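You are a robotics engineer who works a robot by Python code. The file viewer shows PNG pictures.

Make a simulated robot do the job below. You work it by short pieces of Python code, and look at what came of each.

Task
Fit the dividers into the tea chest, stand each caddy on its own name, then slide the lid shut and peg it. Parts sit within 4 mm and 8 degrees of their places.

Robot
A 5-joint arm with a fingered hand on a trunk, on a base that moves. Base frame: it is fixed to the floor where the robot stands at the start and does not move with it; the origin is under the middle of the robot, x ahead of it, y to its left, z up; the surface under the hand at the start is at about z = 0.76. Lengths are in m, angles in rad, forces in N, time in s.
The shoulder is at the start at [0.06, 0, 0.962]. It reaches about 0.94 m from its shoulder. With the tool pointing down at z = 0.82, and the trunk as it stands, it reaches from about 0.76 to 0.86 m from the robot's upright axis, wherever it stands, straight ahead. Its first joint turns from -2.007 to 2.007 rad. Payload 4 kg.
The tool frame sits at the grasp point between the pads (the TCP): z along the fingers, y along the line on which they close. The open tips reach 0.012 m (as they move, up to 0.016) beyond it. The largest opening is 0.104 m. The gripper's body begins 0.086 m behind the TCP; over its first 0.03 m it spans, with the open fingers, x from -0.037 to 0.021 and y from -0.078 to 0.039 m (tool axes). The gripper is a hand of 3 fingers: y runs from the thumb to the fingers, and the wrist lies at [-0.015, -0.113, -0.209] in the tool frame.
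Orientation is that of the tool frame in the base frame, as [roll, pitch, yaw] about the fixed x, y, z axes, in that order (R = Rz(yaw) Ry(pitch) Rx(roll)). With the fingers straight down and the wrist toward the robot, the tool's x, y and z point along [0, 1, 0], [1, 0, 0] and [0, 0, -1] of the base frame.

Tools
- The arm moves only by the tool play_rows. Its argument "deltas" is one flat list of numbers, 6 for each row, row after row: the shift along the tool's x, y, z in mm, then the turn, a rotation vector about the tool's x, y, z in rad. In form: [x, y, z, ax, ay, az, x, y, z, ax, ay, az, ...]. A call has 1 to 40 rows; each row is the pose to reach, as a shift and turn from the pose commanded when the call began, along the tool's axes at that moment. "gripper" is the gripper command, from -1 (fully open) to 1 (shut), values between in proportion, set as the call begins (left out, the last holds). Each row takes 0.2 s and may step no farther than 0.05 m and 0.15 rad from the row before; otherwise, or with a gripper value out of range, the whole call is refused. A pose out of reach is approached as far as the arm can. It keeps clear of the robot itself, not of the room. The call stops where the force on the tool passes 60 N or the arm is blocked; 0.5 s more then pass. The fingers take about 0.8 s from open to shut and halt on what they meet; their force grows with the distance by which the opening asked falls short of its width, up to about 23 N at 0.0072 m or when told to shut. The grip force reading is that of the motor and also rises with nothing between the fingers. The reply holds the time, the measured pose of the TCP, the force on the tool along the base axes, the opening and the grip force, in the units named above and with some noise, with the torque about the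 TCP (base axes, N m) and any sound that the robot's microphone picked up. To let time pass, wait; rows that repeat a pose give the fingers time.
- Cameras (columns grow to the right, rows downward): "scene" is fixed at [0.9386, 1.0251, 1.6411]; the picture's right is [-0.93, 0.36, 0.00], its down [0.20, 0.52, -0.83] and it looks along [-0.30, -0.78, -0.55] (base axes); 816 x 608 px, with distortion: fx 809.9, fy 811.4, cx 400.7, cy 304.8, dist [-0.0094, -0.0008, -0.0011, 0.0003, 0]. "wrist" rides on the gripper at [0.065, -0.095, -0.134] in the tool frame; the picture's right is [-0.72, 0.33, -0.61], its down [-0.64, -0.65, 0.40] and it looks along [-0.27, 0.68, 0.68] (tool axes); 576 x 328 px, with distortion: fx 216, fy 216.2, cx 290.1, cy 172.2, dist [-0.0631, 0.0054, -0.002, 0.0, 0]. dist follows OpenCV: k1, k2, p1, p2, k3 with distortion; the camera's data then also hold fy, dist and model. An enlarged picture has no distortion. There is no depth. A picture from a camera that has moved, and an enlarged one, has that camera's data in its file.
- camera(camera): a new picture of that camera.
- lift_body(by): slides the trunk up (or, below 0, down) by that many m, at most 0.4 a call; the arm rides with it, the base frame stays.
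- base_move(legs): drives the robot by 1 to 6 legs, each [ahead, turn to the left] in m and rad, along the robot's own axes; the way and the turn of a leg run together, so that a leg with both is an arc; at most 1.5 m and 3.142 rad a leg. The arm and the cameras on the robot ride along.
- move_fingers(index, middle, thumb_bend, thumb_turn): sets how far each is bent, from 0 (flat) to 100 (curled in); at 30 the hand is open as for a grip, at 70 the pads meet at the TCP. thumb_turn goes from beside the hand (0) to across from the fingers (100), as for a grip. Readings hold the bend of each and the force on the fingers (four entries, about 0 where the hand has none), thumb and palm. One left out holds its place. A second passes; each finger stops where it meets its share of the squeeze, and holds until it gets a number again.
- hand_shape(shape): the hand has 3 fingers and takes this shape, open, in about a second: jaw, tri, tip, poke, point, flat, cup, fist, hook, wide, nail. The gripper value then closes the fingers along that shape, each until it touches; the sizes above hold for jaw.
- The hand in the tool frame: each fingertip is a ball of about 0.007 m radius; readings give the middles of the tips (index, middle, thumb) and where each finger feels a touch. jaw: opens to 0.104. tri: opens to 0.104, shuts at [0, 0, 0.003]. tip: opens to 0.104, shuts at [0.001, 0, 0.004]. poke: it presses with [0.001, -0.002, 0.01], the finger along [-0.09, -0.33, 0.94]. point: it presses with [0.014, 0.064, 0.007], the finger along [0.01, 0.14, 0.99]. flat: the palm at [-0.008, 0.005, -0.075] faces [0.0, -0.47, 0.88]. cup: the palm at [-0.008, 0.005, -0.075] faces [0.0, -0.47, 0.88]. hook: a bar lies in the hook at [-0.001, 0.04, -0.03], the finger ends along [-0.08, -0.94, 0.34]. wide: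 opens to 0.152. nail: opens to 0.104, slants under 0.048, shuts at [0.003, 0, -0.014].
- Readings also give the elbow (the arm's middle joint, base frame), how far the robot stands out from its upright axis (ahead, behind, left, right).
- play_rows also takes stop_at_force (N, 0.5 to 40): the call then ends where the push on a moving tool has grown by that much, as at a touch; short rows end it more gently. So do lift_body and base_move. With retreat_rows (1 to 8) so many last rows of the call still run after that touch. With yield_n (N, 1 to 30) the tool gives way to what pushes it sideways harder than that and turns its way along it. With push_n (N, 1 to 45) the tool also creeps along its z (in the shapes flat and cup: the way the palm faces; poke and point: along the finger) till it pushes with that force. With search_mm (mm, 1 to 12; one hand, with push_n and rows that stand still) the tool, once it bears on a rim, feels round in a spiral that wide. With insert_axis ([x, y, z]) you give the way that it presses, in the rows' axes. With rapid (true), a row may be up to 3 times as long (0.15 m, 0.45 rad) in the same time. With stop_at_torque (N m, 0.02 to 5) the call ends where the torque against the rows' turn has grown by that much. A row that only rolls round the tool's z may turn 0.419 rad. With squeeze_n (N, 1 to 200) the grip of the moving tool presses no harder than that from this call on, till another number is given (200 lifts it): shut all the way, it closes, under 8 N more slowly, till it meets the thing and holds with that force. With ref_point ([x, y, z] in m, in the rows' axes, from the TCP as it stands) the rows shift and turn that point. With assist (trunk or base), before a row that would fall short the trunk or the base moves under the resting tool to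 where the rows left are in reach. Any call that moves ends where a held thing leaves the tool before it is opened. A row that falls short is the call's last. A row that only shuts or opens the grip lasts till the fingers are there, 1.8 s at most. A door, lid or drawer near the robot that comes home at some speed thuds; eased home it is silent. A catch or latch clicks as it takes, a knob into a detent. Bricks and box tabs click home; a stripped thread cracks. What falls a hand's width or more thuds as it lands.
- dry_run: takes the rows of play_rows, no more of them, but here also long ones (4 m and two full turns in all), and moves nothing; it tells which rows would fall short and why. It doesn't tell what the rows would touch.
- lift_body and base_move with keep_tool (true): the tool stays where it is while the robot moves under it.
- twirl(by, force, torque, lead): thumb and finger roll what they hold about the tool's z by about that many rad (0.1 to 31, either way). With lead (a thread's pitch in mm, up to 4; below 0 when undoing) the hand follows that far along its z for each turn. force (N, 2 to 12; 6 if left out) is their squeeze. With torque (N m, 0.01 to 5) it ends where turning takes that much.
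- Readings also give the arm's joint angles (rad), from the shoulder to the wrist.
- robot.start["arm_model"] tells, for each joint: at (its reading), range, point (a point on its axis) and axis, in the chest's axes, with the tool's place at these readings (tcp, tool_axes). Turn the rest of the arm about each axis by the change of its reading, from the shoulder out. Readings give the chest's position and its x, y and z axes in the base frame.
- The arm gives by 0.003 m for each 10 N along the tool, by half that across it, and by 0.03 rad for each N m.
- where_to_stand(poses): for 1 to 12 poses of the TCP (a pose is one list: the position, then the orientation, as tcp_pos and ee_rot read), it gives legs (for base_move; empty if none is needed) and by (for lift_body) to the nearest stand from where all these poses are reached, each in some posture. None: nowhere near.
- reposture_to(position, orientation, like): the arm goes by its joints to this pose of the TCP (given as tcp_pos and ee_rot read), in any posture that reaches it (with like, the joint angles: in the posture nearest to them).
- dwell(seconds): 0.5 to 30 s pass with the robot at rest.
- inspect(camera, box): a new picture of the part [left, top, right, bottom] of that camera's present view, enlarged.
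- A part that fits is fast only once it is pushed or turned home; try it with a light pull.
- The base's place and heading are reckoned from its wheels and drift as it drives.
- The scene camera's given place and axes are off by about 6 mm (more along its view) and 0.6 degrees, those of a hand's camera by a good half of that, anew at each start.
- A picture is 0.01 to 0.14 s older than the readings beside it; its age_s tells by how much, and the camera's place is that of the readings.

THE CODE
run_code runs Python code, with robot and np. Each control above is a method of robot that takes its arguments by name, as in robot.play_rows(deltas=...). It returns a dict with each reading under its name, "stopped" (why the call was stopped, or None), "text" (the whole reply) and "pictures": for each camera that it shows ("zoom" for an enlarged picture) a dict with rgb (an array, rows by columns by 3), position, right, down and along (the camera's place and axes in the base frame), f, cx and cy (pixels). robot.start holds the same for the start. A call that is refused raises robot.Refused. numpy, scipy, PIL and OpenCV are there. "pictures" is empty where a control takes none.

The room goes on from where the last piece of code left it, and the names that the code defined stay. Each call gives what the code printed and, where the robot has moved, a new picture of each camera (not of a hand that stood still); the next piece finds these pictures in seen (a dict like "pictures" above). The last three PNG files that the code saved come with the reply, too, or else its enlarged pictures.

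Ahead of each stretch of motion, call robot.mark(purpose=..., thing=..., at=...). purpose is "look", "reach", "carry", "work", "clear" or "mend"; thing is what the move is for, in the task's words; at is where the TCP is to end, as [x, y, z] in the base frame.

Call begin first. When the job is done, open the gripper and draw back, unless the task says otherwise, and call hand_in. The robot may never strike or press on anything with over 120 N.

Request:
begin()

```text
The code runs in /workdir/runs/start0.
clock: 0.0
tcp_pos: [0.5488, 0.009, 1.1068]
ee_rot: [-3.141, 0.005, 1.568]
wrist_force: [-0.6, -0.1, 0.9]
torque: [0.03, -0.04, -0.02]
grip_width: 0.1034
finger_force: 0.0
shape: jaw
bend: [30.0, 30.0, 30.0, 97.0]
finger forces: [0.0, 0.1, 0.0, 0.1, 0.0, 0.0]
fingertips: [[0.0062, 0.0581, 0.003], [-0.0115, 0.0588, 0.0045], [0.0002, -0.0588, 0.0013]]
joint angles: [0.01, -0.051, 0.0, 1.686, 0.0, 0.859, -0.009]
elbow: [0.0807, -0.0024, 1.302]
trunk travel left (down, up): [-0.475, 0.515]
robot x, y, heading: [-0.0011, -0.0001, 0.001]
stands out: [0.626, 0.286, 0.326, 0.326]
chest position: [-0.0005, 0.0003, 0.9629]
chest axes: [[1.0, 0.0, 0.0], [0.0, 1.0, -0.0001], [0.0, 0.0001, 1.0]]
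at 0 s; pictures: scene, wrist
```

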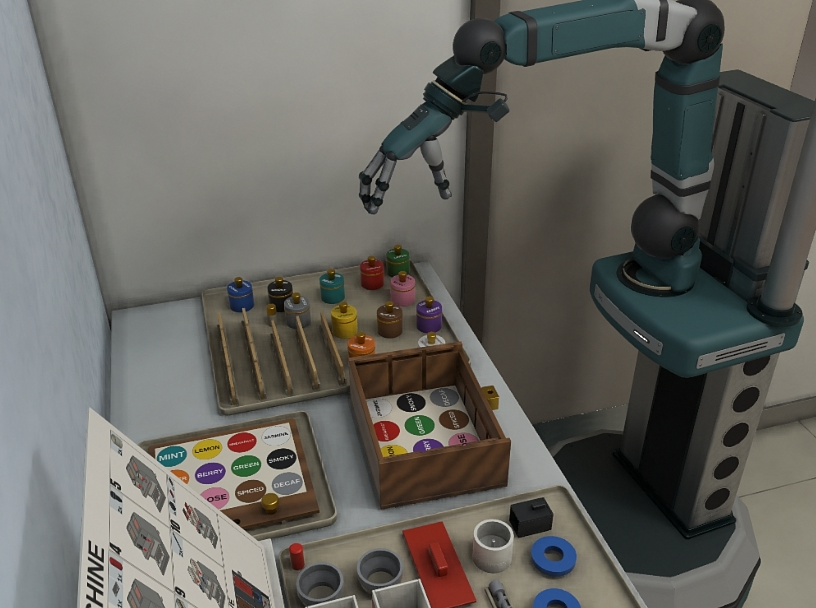

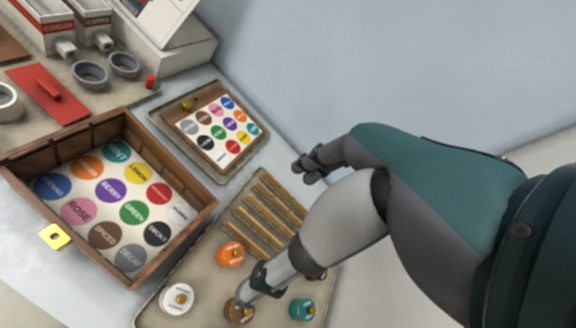

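```python
from PIL import Image
import cv2, json
print(robot.start.keys())
for k,v in robot.start.items():
    if k not in ('pictures','text'): print(k,v)
def zoom(cam,box,name):
    r=robot.inspect(camera=cam,box=box)
    p=r['pictures']['zoom']
    Image.fromarray(p['rgb']).save(name)
    print(name,p['rgb'].shape,{k:v for k,v in p.items() if k!='rgb'})
    return p
z1=zoom('scene',[190,230,470,430],'z1.png')
z2=zoom('scene',[330,330,530,520],'z2.png')
z3=zoom('scene',[130,400,350,550],'z3.png')
```

```text
dict_keys(['stopped', 'text', 'clock', 'tcp_pos', 'ee_rot', 'wrist_force', 'torque', 'grip_width', 'finger_force', 'shape', 'bend', 'finger forces', 'fingertips', 'joint angles', 'elbow', 'trunk travel left (down, up)', 'robot x, y, heading', 'stands out', 'chest position', 'chest axes', 'pictures', 'arm_model'])
stopped None
clock 0.0
tcp_pos [0.5488, 0.009, 1.1068]
ee_rot [-3.141, 0.005, 1.568]
wrist_force [-0.6, -0.1, 0.9]
torque [0.03, -0.04, -0.02]
grip_width 0.1034
finger_force 0.0
shape jaw
bend [30.0, 30.0, 30.0, 97.0]
finger forces [0.0, 0.1, 0.0, 0.1, 0.0, 0.0]
fingertips [[0.0062, 0.0581, 0.003], [-0.0115, 0.0588, 0.0045], [0.0002, -0.0588, 0.0013]]
joint angles [0.01, -0.051, 0.0, 1.686, 0.0, 0.859, -0.009]
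elbow [0.0807, -0.0024, 1.302]
trunk travel left (down, up) [-0.475, 0.515]
robot x, y, heading [-0.0011, -0.0001, 0.001]
stands out [0.626, 0.286, 0.326, 0.326]
chest position [-0.0005, 0.0003, 0.9629]
chest axes [[1.0, 0.0, 0.0], [0.0, 1.0, -0.0001], [0.0, 0.0001, 1.0]]
arm_model {'at': [0.00977, -0.05009, 0.0, 1.68669, 0.0, 0.8594, -0.00803], 'range': [[-1.95477, 1.95477], [-0.31416, 2.70526], [0.0, 0.0], [0.03491, 2.56563], [0.0, 0.0], [-2.00713, 2.00713], [-3.00197, 3.00197]], 'point': [[0.06, -0.0001, -0.0999], [0.06, -0.0001, 0.0001], [0.0549, 0.0, 0.1017], [0.0803, -0.0003, 0.3409], [0.196, -0.0014, 0.3707], [0.4366, -0.0038, 0.3549], [0.4787, -0.0042, 0.299]], 'axis': [[0.0, 0.0001, -1.0], [0.0098, 1.0, 0.0001], [0.0, 0.0, 0.0], [0.0098, 1.0, 0.0001], [0.0, 0.0, 0.0], [0.0098, 1.0, 0.0001], [0.6017, -0.0058, -0.7987]], 'slides': [False, False, False, False, False, False, False], 'tcp': [0.5501, 0.0099, 0.1456], 'tool_axes': [[0.0034, 1.0, -0.0047], [1.0, -0.0034, -0.0001], [-0.0001, -0.0047, -1.0]]}
z1.png (606, 816, 3) {'position': array([0.9386, 1.0251, 1.6411]), 'right': array([-0.9329,  0.3602,  0.    ]), 'down': array([ 0.1997,  0.5172, -0.8322]), 'along': array([-0.2998, -0.7764, -0.5544]), 'f': 2357.6, 'cx': 614.1, 'cy': 229.1, 'age_s': 0.086}
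z2.png (606, 816, 3) {'position': array([0.9386, 1.0251, 1.6411]), 'right': array([-0.9329,  0.3602,  0.    ]), 'down': array([ 0.1997,  0.5172, -0.8322]), 'along': array([-0.2998, -0.7764, -0.5544]), 'f': 2581.2, 'cx': 314.5, 'cy': -80.3, 'age_s': 0.086}
z3.png (606, 816, 3) {'position': array([0.9386, 1.0251, 1.6411]), 'right': array([-0.9329,  0.3602,  0.    ]), 'down': array([ 0.1997,  0.5172, -0.8322]), 'along': array([-0.2998, -0.7764, -0.5544]), 'f': 2993.4, 'cx': 1003.4, 'cy': -326.8, 'age_s': 0.086}
at 0 s; pictures: z1.png, z2.png, z3.png
```

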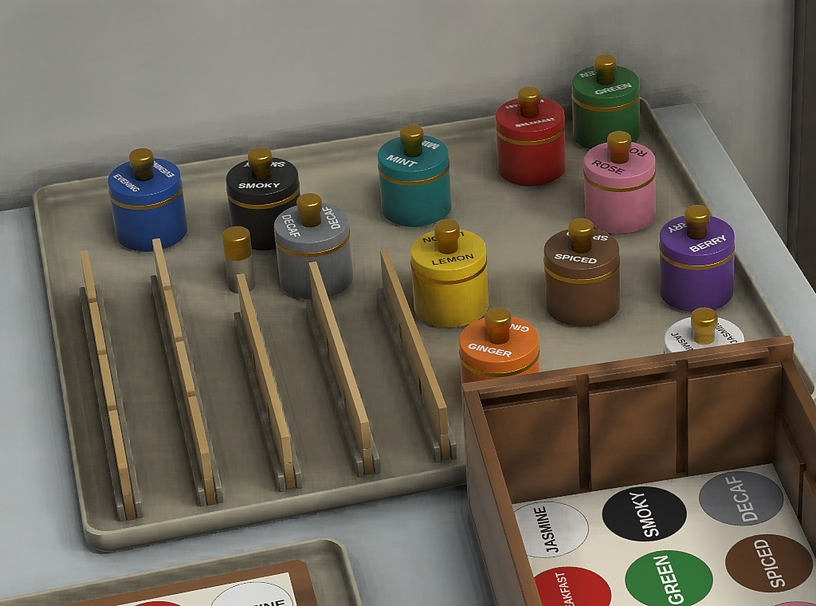

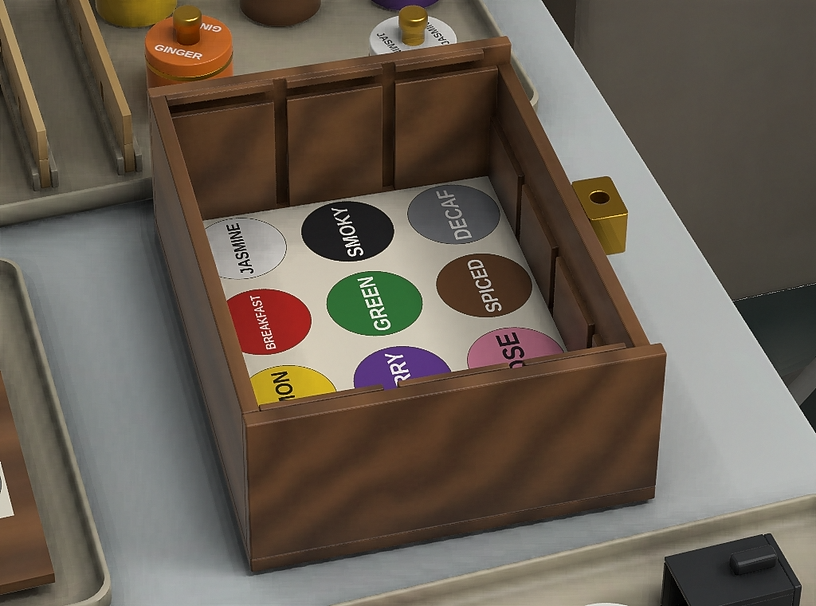

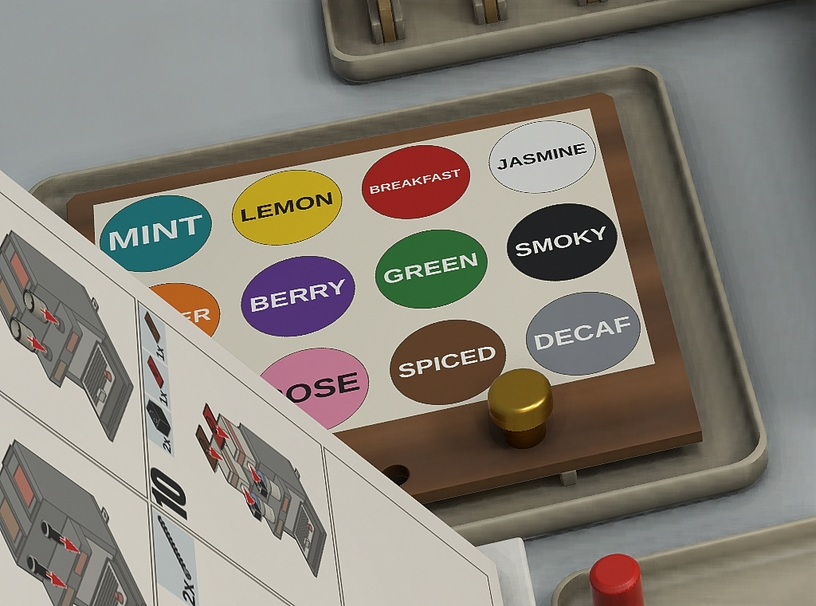

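```python
z4=zoom('scene',[205,295,355,410],'z4.png')
z5=zoom('wrist',[0,90,230,300],'z5.png')
z6=zoom('wrist',[140,60,330,260],'z6.png')
```

```text
z4.png (606, 816, 3) {'position': array([0.9386, 1.0251, 1.6411]), 'right': array([-0.9329,  0.3602,  0.    ]), 'down': array([ 0.1997,  0.5172, -0.8322]), 'along': array([-0.2998, -0.7764, -0.5544]), 'f': 4266.9, 'cx': 1044.5, 'cy': 51.5, 'age_s': 0.086}
z5.png (326, 576, 3) {'position': array([0.4578, 0.0767, 1.2418]), 'right': array([ 0.3236, -0.7172,  0.6172]), 'down': array([-0.6544, -0.6407, -0.4014]), 'along': array([ 0.6834, -0.274 , -0.6767]), 'f': 290.7, 'cx': 478.1, 'cy': 124.2, 'age_s': 0.108}
z6.png (326, 576, 3) {'position': array([0.4578, 0.0767, 1.2418]), 'right': array([ 0.3236, -0.7172,  0.6172]), 'down': array([-0.6544, -0.6407, -0.4014]), 'along': array([ 0.6834, -0.274 , -0.6767]), 'f': 337.1, 'cx': 379.0, 'cy': 182.7, 'age_s': 0.108}
at 0 s; pictures: z4.png, z5.png, z6.png
```

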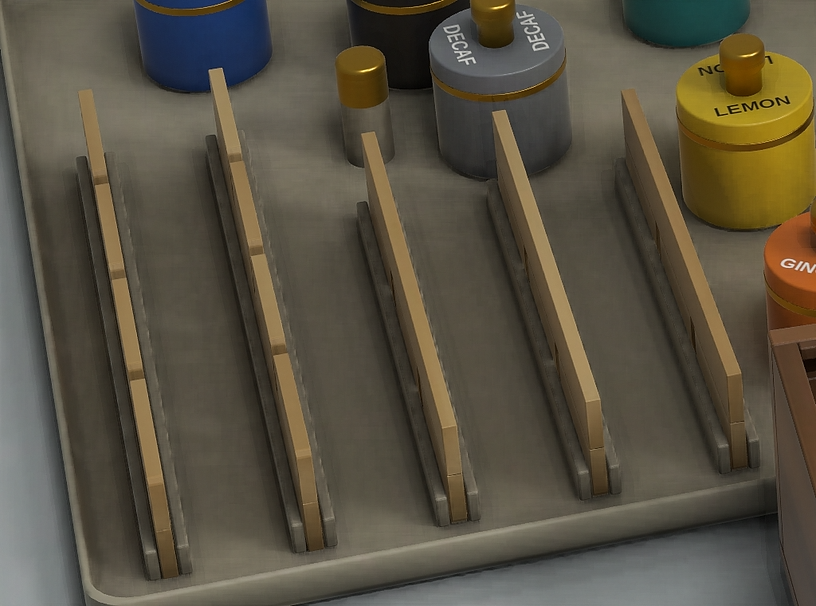

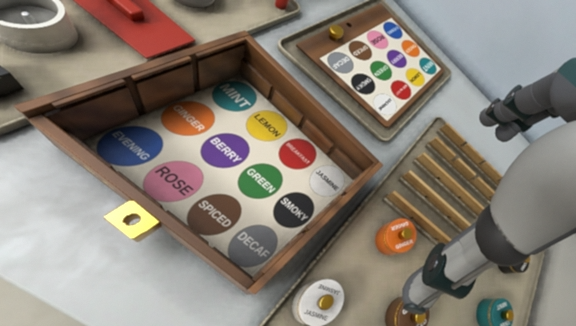

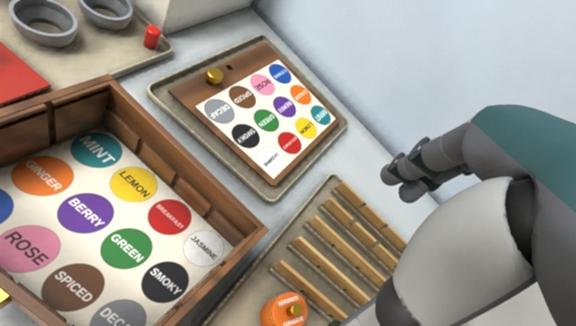

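```python
from scipy.spatial.transform import Rotation as Rot
from scipy.optimize import least_squares
np.set_printoptions(precision=4,suppress=True,linewidth=160)
def camR(p):
    M=np.array([p['right'],p['down'],p['along']]).T
    u,s,vt=np.linalg.svd(M); return u@vt
def ray(p,u,v):
    if p.get('dist') is not None:
        K=np.array([[p['f'],0,p['cx']],[0,p.get('fy',p['f']),p['cy']],[0,0,1]])
        x,y=cv2.undistortPoints(np.array([[[u,v]]],float),K,np.array(p['dist'],float))[0,0]
    else: x,y=(u-p['cx'])/p['f'],(v-p['cy'])/p['f']
    d=camR(p)@np.array([x,y,1.]); return np.array(p['position']),d/np.linalg.norm(d)
def onz(p,u,v,z):
    o,d=ray(p,u,v); return o+d*(z-o[2])/d[2]
def tri(obs):
    A=np.zeros((3,3));b=np.zeros(3)
    for p,u,v in obs:
        o,d=ray(p,u,v);M=np.eye(3)-np.outer(d,d);A+=M;b+=M@o
    X=np.linalg.solve(A,b)
    return X,[round(float(np.linalg.norm(np.cross(X-ray(p,u,v)[0],ray(p,u,v)[1]))),4) for p,u,v in obs]
S0=robot.start['pictures']['scene'];W0=robot.start['pictures']['wrist']
print({k:v for k,v in S0.items() if k!='rgb'});print({k:v for k,v in W0.items() if k!='rgb'})
for n,a,b in [('decaf',(453,213),(252,244)),('smoky',(348,231),(294,209)),('green',(375,302),(260,181)),('spiced',(484,286),(214,215)),('blockhole',(598,197),(132,220)),('jasknob',(413,12),(326,301)),('gingerknob',(187,12),(405,235))]:
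    print(n,tri([(z2,*a),(z5,*b)]))
for n,u,v in [('c1',251,573),('c2',655,497)]: print(n,onz(z2,u,v,0.76))
for n,u,v in [('tableedge',428,262),('tableedge',560,482),('tableedge',640,606),('tablecorner',112,312),('wall',112,420)]: print(n,onz(S0,u,v,0.76))
for n,u,v in [('floor wall',530,425),('floor wall',815,388)]: print(n,onz(S0,u,v,0.0))
```

```text
{'position': array([0.9386, 1.0251, 1.6411]), 'right': array([-0.9329,  0.3602,  0.    ]), 'down': array([ 0.1997,  0.5172, -0.8322]), 'along': array([-0.2998, -0.7764, -0.5544]), 'f': 809.9, 'cx': 400.7, 'cy': 304.8, 'fy': 811.4, 'dist': array([-0.0094, -0.0008, -0.0011,  0.0003,  0.    ]), 'model': 'radial', 'age_s': 0.086}
{'position': array([0.4578, 0.0767, 1.2418]), 'right': array([ 0.3236, -0.7172,  0.6172]), 'down': array([-0.6544, -0.6407, -0.4014]), 'along': array([ 0.6834, -0.274 , -0.6767]), 'f': 216.0, 'cx': 290.1, 'cy': 172.2, 'fy': 216.2, 'dist': array([-0.0631,  0.0054, -0.002 ,  0.    ,  0.    ]), 'model': 'radial', 'age_s': 0.108}
decaf (array([0.5081, 0.0876, 0.7743]), [0.008, 0.008])
smoky (array([0.5637, 0.0787, 0.7735]), [0.0088, 0.0088])
green (array([0.5709, 0.1342, 0.7732]), [0.0082, 0.0082])
spiced (array([0.5148, 0.1418, 0.7708]), [0.0079, 0.0079])
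blockhole (array([0.4725, 0.1758, 0.8412]), [0.0075, 0.0075])
jasknob (array([ 0.4891, -0.014 ,  0.8305]), [0.0083, 0.0083])
gingerknob (array([ 0.5996, -0.06  ,  0.8297]), [0.0067, 0.0067])
c1 [0.678  0.2715 0.76  ]
c2 [0.4886 0.2955 0.76  ]
tableedge [ 0.3488 -0.341   0.76  ]
tableedge [0.4124 0.3164 0.76  ]
tableedge [0.4272 0.5389 0.76  ]
tablecorner [ 0.9936 -0.3866  0.76  ]
wall [ 1.0196 -0.0635  0.76  ]
floor wall [-0.0763 -0.5296  0.    ]
floor wall [-1.0032 -0.3549  0.    ]
at 0 s; pictures: none, as the robot has not moved
```

```python
def R_of(r): return Rot.from_euler('xyz',r['ee_rot']).as_matrix()
def proj(p,X):
    X=np.atleast_2d(X);c=(X-np.array(p['position']))@camR(p)
    x,y=c[:,0]/c[:,2],c[:,1]/c[:,2]
    if p.get('dist') is not None:
        k1,k2,p1,p2,k3=p['dist'];r2=x*x+y*y;g=1+k1*r2+k2*r2**2+k3*r2**3
        x,y=x*g+2*p1*x*y+p2*(r2+2*x*x),y*g+p1*(r2+2*y*y)+2*p2*x*y
    return np.stack([p['f']*x+p['cx'],p.get('fy',p['f'])*y+p['cy']],1)
zh=zoom('scene',[340,120,476,222],'zh.png')
st=robot.start
tips=np.array(st['tcp_pos'])+np.array(st['fingertips'])@R_of(st).T
print(tips,proj(zh,tips))
im=zh['rgb'].copy()
for u,v in proj(zh,tips): cv2.circle(im,(int(u),int(v)),int(0.007*zh['f']/1.2),(255,0,0),1)
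Image.fromarray(im).save('zh.png')
zw=zoom('wrist',[200,120,400,328],'zw.png')
im=zw['rgb'].copy()
for u,v in proj(zw,tips): cv2.circle(im,(int(u),int(v)),4,(255,0,0),1)
Image.fromarray(im).resize((1152,652),Image.BICUBIC).save('zw.png')
zb=zoom('scene',[480,330,816,608],'zb.png')
```

```text
zh.png (606, 816, 3) {'position': array([0.9386, 1.0251, 1.6411]), 'right': array([-0.9329,  0.3602,  0.    ]), 'down': array([ 0.1997,  0.5172, -0.8322]), 'along': array([-0.2998, -0.7764, -0.5544]), 'f': 4818.3, 'cx': 364.4, 'cy': 1097.2, 'age_s': 0.086}
[[ 0.6069  0.015   1.1037]
 [ 0.6076 -0.0027  1.1023]
 [ 0.49    0.0094  1.1055]] [[142.5007 520.4658]
 [117.0185 495.7343]
 [572.1881 428.9486]]
zw.png (326, 576, 3) {'position': array([0.4578, 0.0767, 1.2418]), 'right': array([ 0.3236, -0.7172,  0.6172]), 'down': array([-0.6544, -0.6407, -0.4014]), 'along': array([ 0.6834, -0.274 , -0.6767]), 'f': 323.5, 'cx': 271.8, 'cy': 79.3, 'age_s': 0.108}
zb.png (606, 816, 3) {'position': array([0.9386, 1.0251, 1.6411]), 'right': array([-0.9329,  0.3602,  0.    ]), 'down': array([ 0.1997,  0.5172, -0.8322]), 'along': array([-0.2998, -0.7764, -0.5544]), 'f': 1757.0, 'cx': -97.5, 'cy': -54.7, 'age_s': 0.086}
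at 0 s; pictures: zh.png, zw.png, zb.png
```

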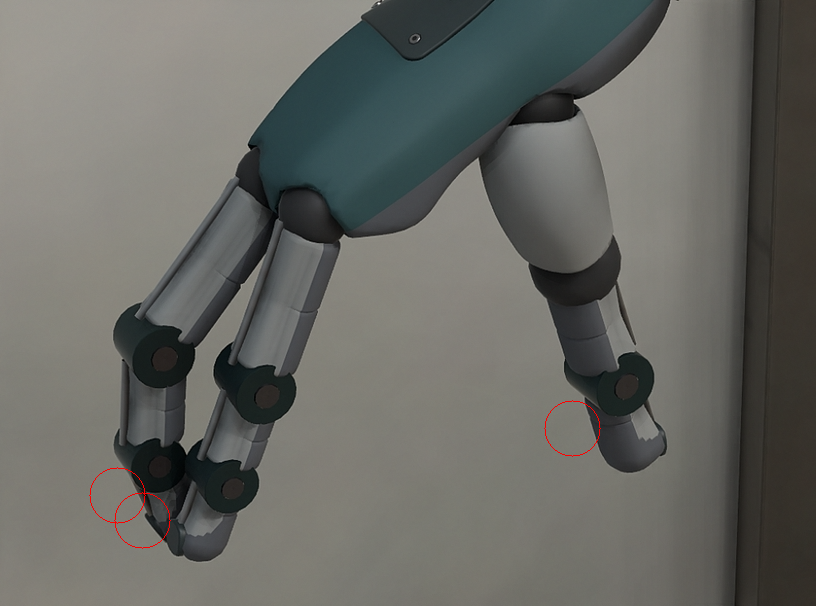

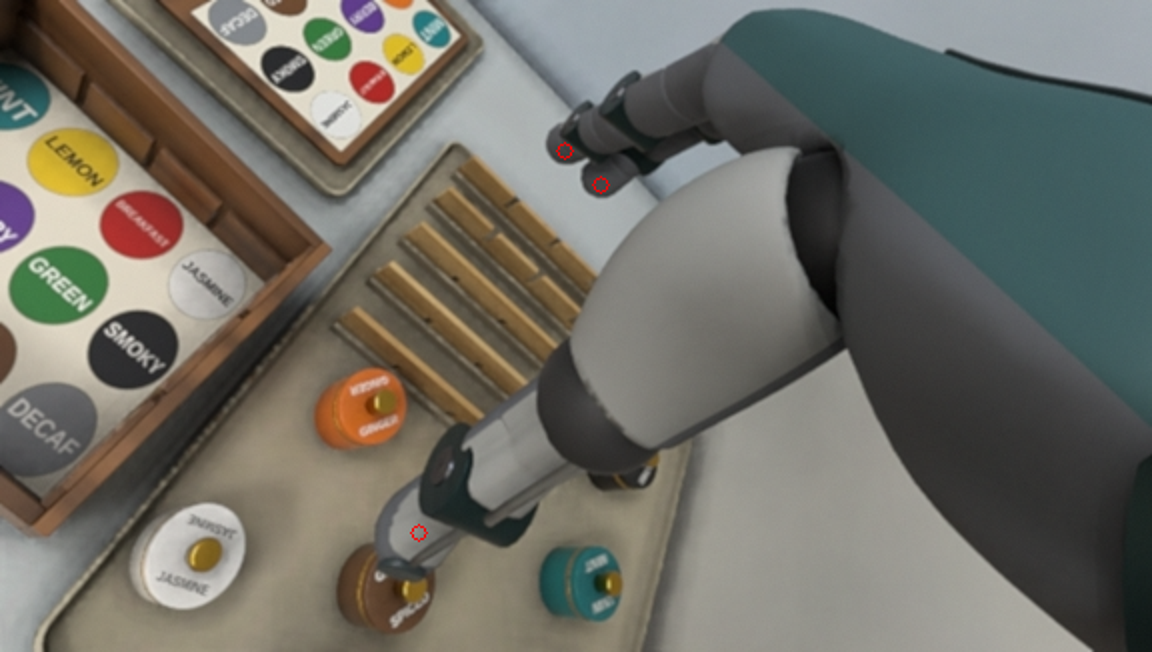

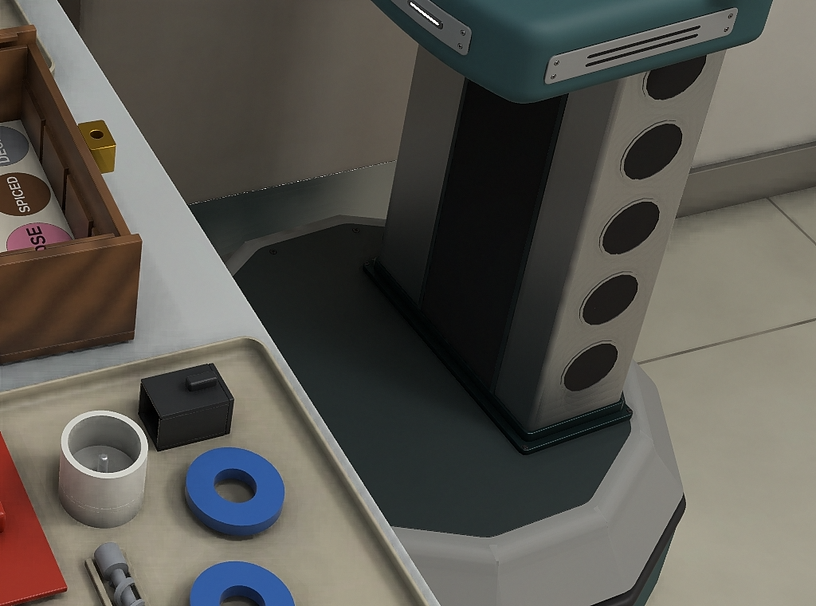

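```python
AM=robot.start['arm_model']
Q0=np.array(AM['at']);JP=np.array(AM['point']);JA=np.array(AM['axis'])
ACT=[0,1,3,5,6]
TCP0=np.array(AM['tcp']);R0=np.array(AM['tool_axes']).T
u,s,vt=np.linalg.svd(R0);R0=u@vt
def fk_chest(q,full=False):
    R=np.eye(3);t=np.zeros(3);pts={}
    for j in ACT:
        a=JA[j]/np.linalg.norm(JA[j]);Rj=Rot.from_rotvec(a*(q[j]-Q0[j])).as_matrix()
        pts[j]=R@JP[j]+t
        t=R@(JP[j]-Rj@JP[j])+t;R=R@Rj
    if full: return R@TCP0+t,R@R0,pts
    return R@TCP0+t,R@R0
ROLL=R0.T@(JA[6]/np.linalg.norm(JA[6]));print('roll axis in tool',ROLL,np.degrees(np.arctan2(ROLL[1],ROLL[2])))
print('roll point in tool',R0.T@(JP[6]-TCP0),'wrist',R0.T@(JP[5]-TCP0))
def rows_from(p0,Rc,poses):
    d=[]
    for p,R in poses:
        d+=list(Rc.T@(np.array(p)-p0)*1000)+list(Rot.from_matrix(Rc.T@R).as_rotvec())
    return [float(x) for x in d]
def Rz(a): return Rot.from_euler('z',a).as_matrix()
RD=np.array([[0,1,0],[1,0,0],[0,0,-1.]])
p0=np.array(st['tcp_pos']);Rs=R_of(st)
for P,yaw in [((0.55,0.01,0.82),0),((0.45,0.01,0.82),0),((0.82,-0.1,0.80),-0.14),((0.55,0.17,0.82),-0.12),((0.55,0.01,0.82),1.57)]:
    r=robot.dry_run(deltas=rows_from(p0,Rs,[(P,Rz(yaw)@RD)]));print(P,yaw,r['text'])
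def pose6(P,R): return [float(x) for x in list(P)+list(Rot.from_matrix(R).as_euler('xyz'))]
for P,yaw in [((0.9,0.0,0.82),0),((0.95,0.0,0.82),0),((1.0,0.0,0.82),0),((1.1,0.0,0.82),0),((1.2,0.0,0.82),0),((0.55,0.17,0.82),-0.12),((0.55,0.17,0.82),-1.57),((0.55,0.17,0.82),-1.2),((0.55,0.17,0.82),1.57)]:
    r=robot.where_to_stand(poses=[pose6(P,Rz(yaw)@RD)]);print(P,yaw,r['text'])
```

```text
roll axis in tool [-0.      0.6018  0.7987] 36.99822368160919
roll point in tool [-0.0151 -0.0714 -0.1533] wrist [-0.0151 -0.1135 -0.2092]
(0.55, 0.01, 0.82) 0 every row is in reach
fingertips at the last pose, as now bent (base frame): [[0.609, 0.017, 0.818], [0.61, 0.0, 0.817], [0.492, 0.011, 0.819]]
(0.45, 0.01, 0.82) 0 every row is in reach
fingertips at the last pose, as now bent (base frame): [[0.509, 0.017, 0.818], [0.51, 0.0, 0.817], [0.392, 0.011, 0.819]]
(0.82, -0.1, 0.8) -0.14 every row is in reach
fingertips at the last pose, as now bent (base frame): [[0.88, -0.101, 0.798], [0.878, -0.118, 0.797], [0.763, -0.091, 0.799]]
(0.55, 0.17, 0.82) -0.12 would fall short: row 1 (row 1: the arm can't take that pose from this posture; short by 0.295 m and 0.14 rad; no clear posture reaches the last pose from here; with assist the robot looks for a place from which the rows are in reach)
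fingertips at the last pose, as now bent (base frame): [[0.61, 0.17, 0.818], [0.609, 0.153, 0.817], [0.493, 0.178, 0.819]]
(0.55, 0.01, 0.82) 1.57 would fall short: row 1 (row 1: the arm can't take that pose from this posture; short by 0.278 m and 1.536 rad; no clear posture reaches the last pose from here; with assist the robot looks for a place from which the rows are in reach)
fingertips at the last pose, as now bent (base frame): [[0.546, 0.069, 0.818], [0.563, 0.07, 0.817], [0.551, -0.048, 0.819]]
(0.9, 0.0, 0.82) 0 legs: [[0.075, 0.0]]
by: 0.0
(0.95, 0.0, 0.82) 0 legs: None
by: None
(1.0, 0.0, 0.82) 0 legs: None
by: None
(1.1, 0.0, 0.82) 0 legs: None
by: None
(1.2, 0.0, 0.82) 0 legs: None
by: None
(0.55, 0.17, 0.82) -0.12 legs: [[0.0, -1.571], [-0.225, 0.0], [0.0, 1.571]]
by: 0.0
(0.55, 0.17, 0.82) -1.57 legs: None
by: None
(0.55, 0.17, 0.82) -1.2 legs: None
by: None
(0.55, 0.17, 0.82) 1.57 legs: None
by: None
at 0 s; pictures: scene, wrist
```

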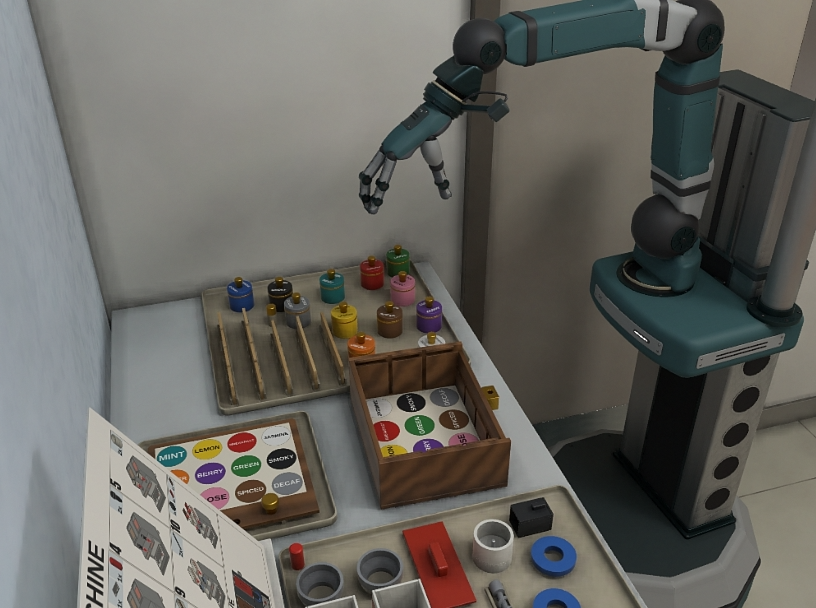

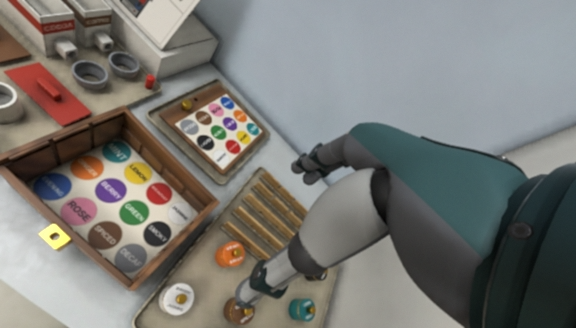

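```python
def zs(cx,cy,name,w=136,scale=1):
    h=w*608/816
    p=robot.inspect(camera='scene',box=[int(cx-w/2),int(cy-h/2),int(cx+w/2),int(cy+h/2)])['pictures']['zoom']
    im=Image.fromarray(p['rgb'])
    if scale!=1: im=im.resize((int(816*scale),int(606*scale)),Image.BICUBIC)
    im.save(name); return p
za=zs(410,380,'za.png',scale=2);zb=zs(470,425,'zb.png',scale=2);zc=zs(440,465,'zc.png',150,scale=2)
```

```text
at 0 s; pictures: za.png, zb.png, zc.png
```

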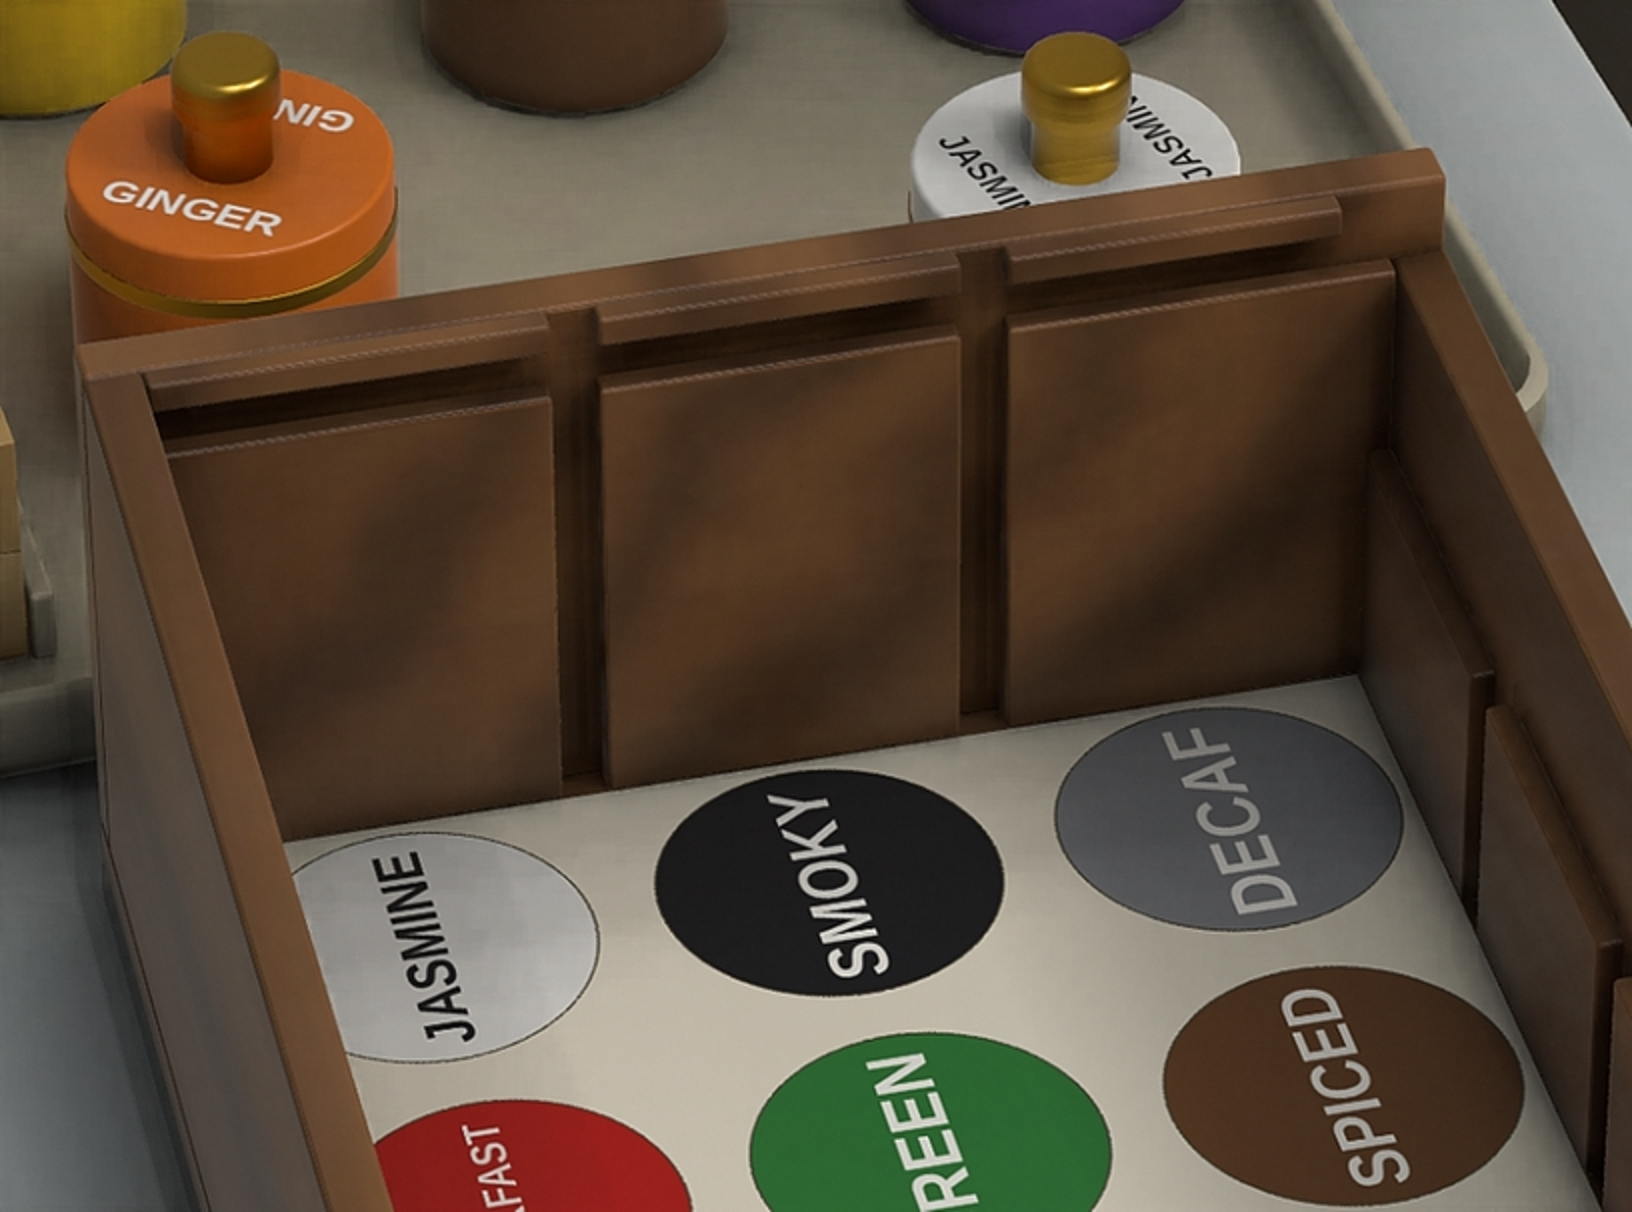

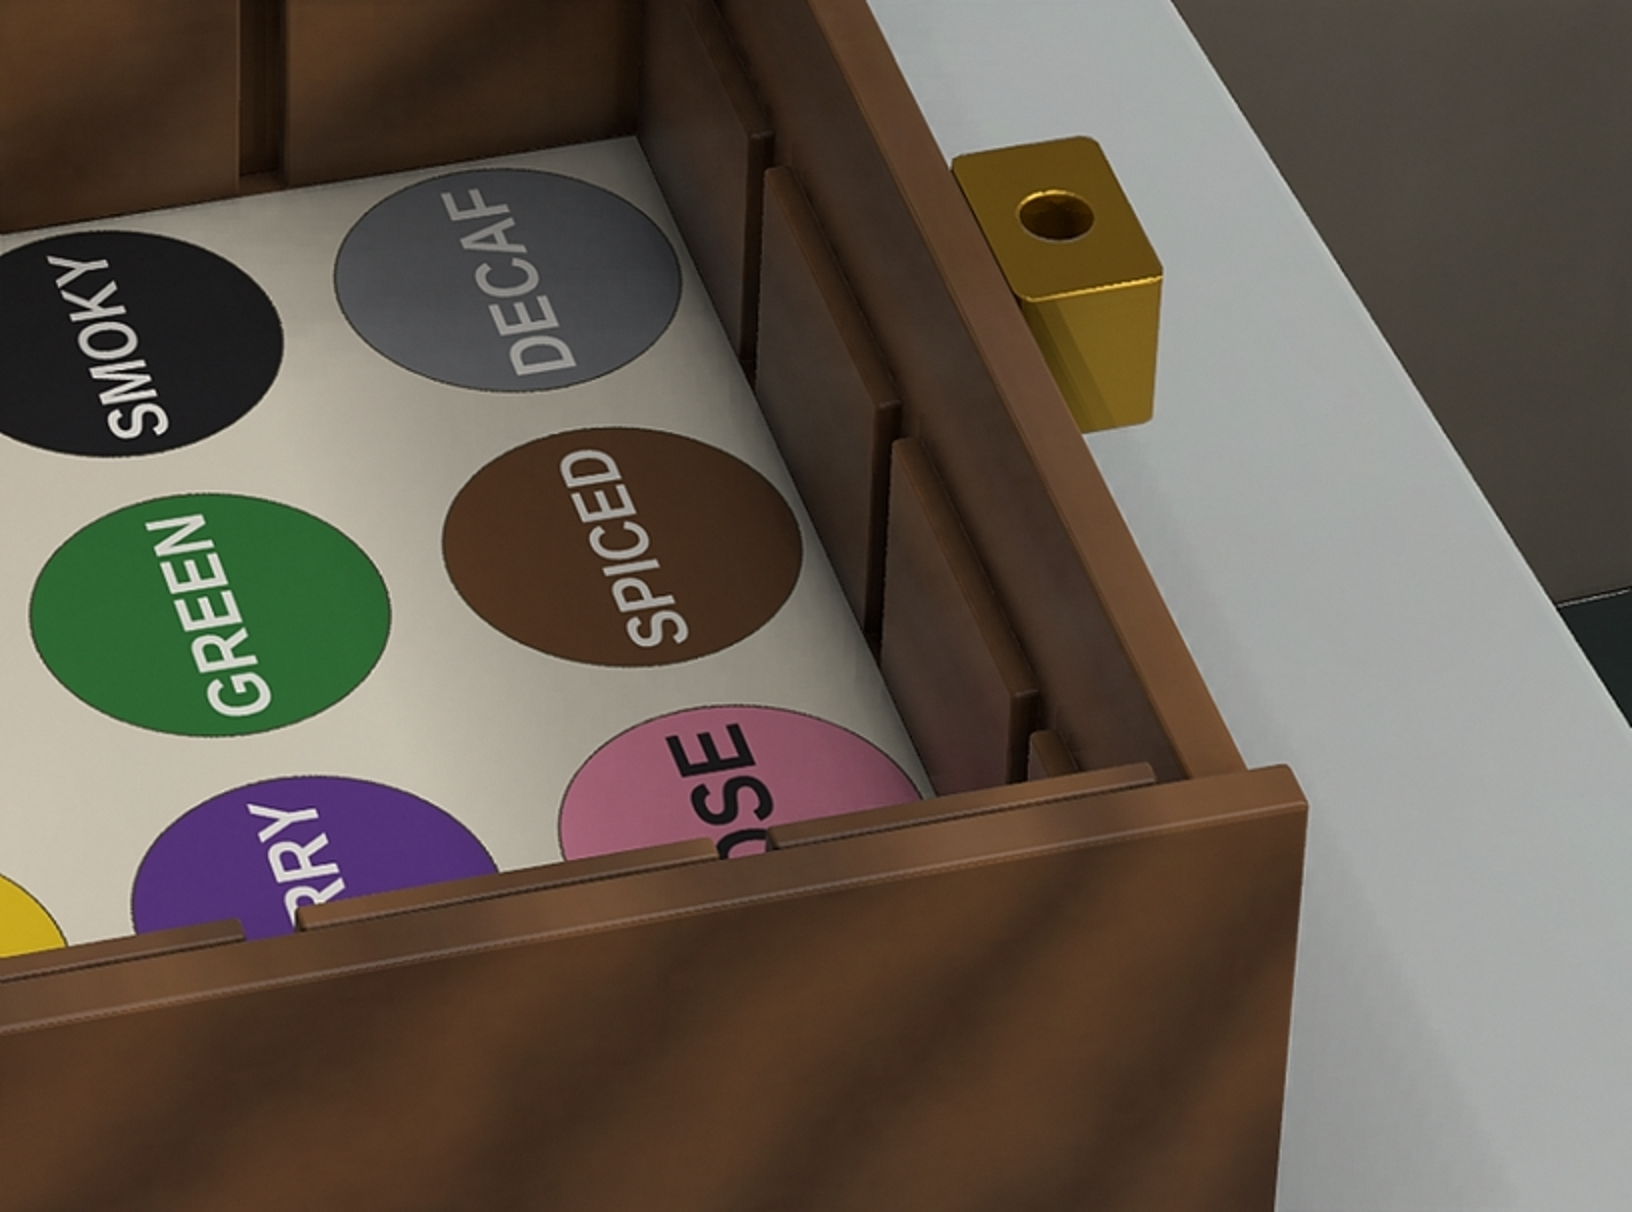

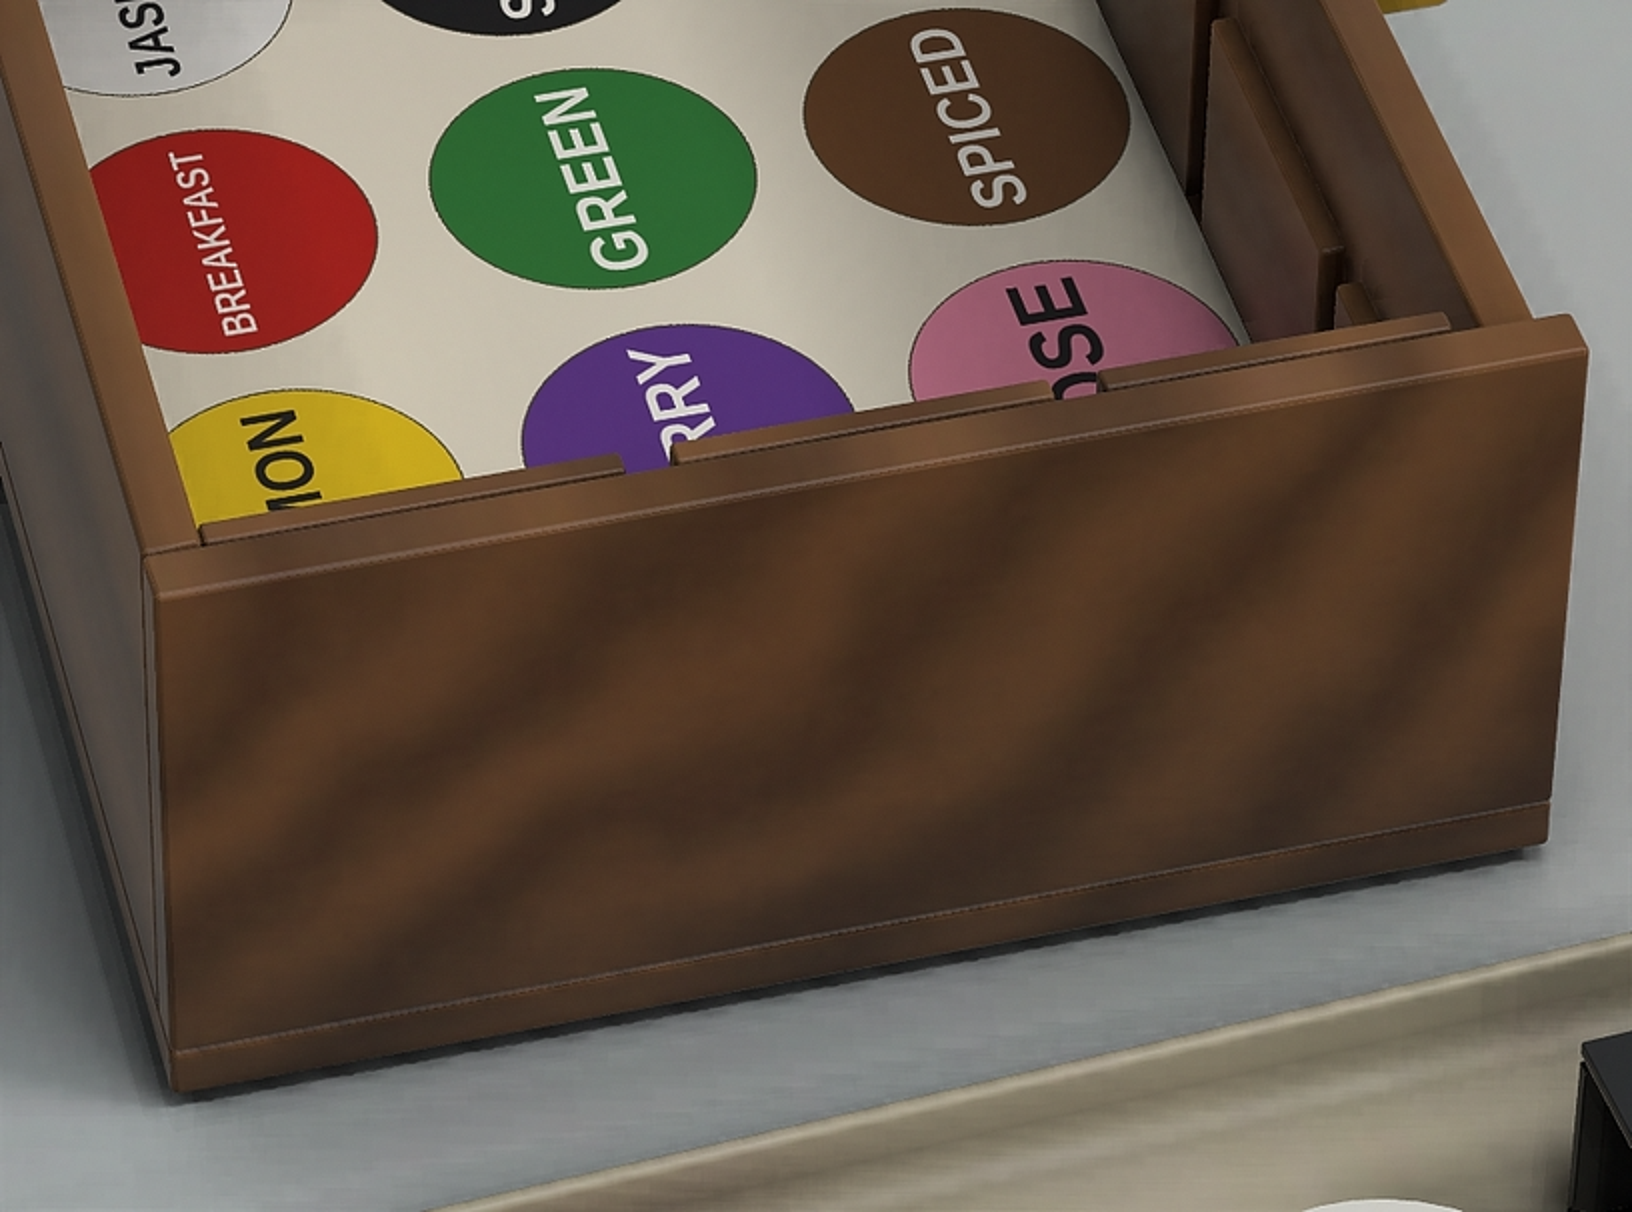

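```python
def up(u,v,s=2): return ((u+0.5)/s-0.5,(v+0.5)/s-0.5)
CH=dict(cx=0.58,cy=0.16,yaw=-0.12,zf=0.768,p=0.056,A=0.081,B=0.109,t=0.004,w=0.008,s=0.007,Hl=0.066,H=0.078,Hs=0.036,Ul=0.077,fb=0.006,bu=-0.103,bv=0.0,bz=0.065,rho=0.024)
chest_obs=[]
def co(p,uv,expr,s=2): chest_obs.append((p,up(*uv,s),compile(expr,'e','eval'),expr))
for uv,e in [((829.5,882.5),'0,-1.5*p,0'),((1229.5,819),'-p,-1.5*p,0'),((1358,675),'-A,-B,0'),((562,795),'p/2+s/2,-B,0'),((610,788),'p/2-s/2,-B,0'),((960,735),'-p/2+s/2,-B,0'),((1008,727),'-p/2-s/2,-B,0'),
 ((551,400),'p/2+s/2,-B,Hl'),((602,392),'p/2-s/2,-B,Hl'),((958,338),'-p/2+s/2,-B,Hl'),((1009,329),'-p/2-s/2,-B,Hl'),((1393,271),'-A-t,-B,Hl'),((1430,148),'-A-t-w,-B-t-w,H'),((1445,178),'-A-t-w,-B-t,H'),((76,346),'A+t+w,-B-t-w,H'),
 ((1340,208),'-Ul,-B,H'),((1475,675),'-A,-p-s/2,Hs'),((1493,672),'-A-t,-p-s/2,Hs'),((1487,709),'-A,-p+s/2,Hs')]: co(za,uv,e)
for uv,e in [((508,280),'-p,-1.5*p,0'),((622.5,547),'-p,-.5*p,0'),((210,614.5),'0,-.5*p,0'),((1056,215),'bu,bv,bz'),((754,135),'-A,-p-s/2,Hs'),((877,405),'-A,-s/2,Hs'),((891,441),'-A,s/2,Hs'),((1014,695),'-A,p-s/2,Hs'),((1030,733),'-A,p+s/2,Hs'),
 ((1308,803),'-A-t-w,B+t+w,H'),((1289,764),'-A-t-w,B+t,H'),((1149,764),'-Ul,B,H'),((712,838),'-p/2+s/2,B,H'),((767,829),'-p/2-s/2,B,H'),((238,919),'p/2+s/2,B,H'),((296,909),'p/2-s/2,B,H')]: co(zb,uv,e)
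for uv,e in [((156,598),'A+t+w,B+t+w,H'),((1588,349),'-A-t-w,B+t+w,H'),((174,1093),'A+t+w,B+t+w,-fb'),((1547,842),'-A-t-w,B+t+w,-fb'),((173,1051),'A+t+w,B+t+w,0'),((1551,800),'-A-t-w,B+t+w,0')]: co(zc,uv,e)
wa=robot.inspect(camera='wrist',box=[0,100,220,295])['pictures']['zoom']
wb=robot.inspect(camera='wrist',box=[30,130,200,280])['pictures']['zoom']
Image.fromarray(wb['rgb']).resize((1728,978),Image.BICUBIC).save('wb.png')
Image.fromarray(wa['rgb']).resize((1728,978),Image.BICUBIC).save('wa.png')
```

```text
at 0 s; pictures: wb.png, wa.png
```

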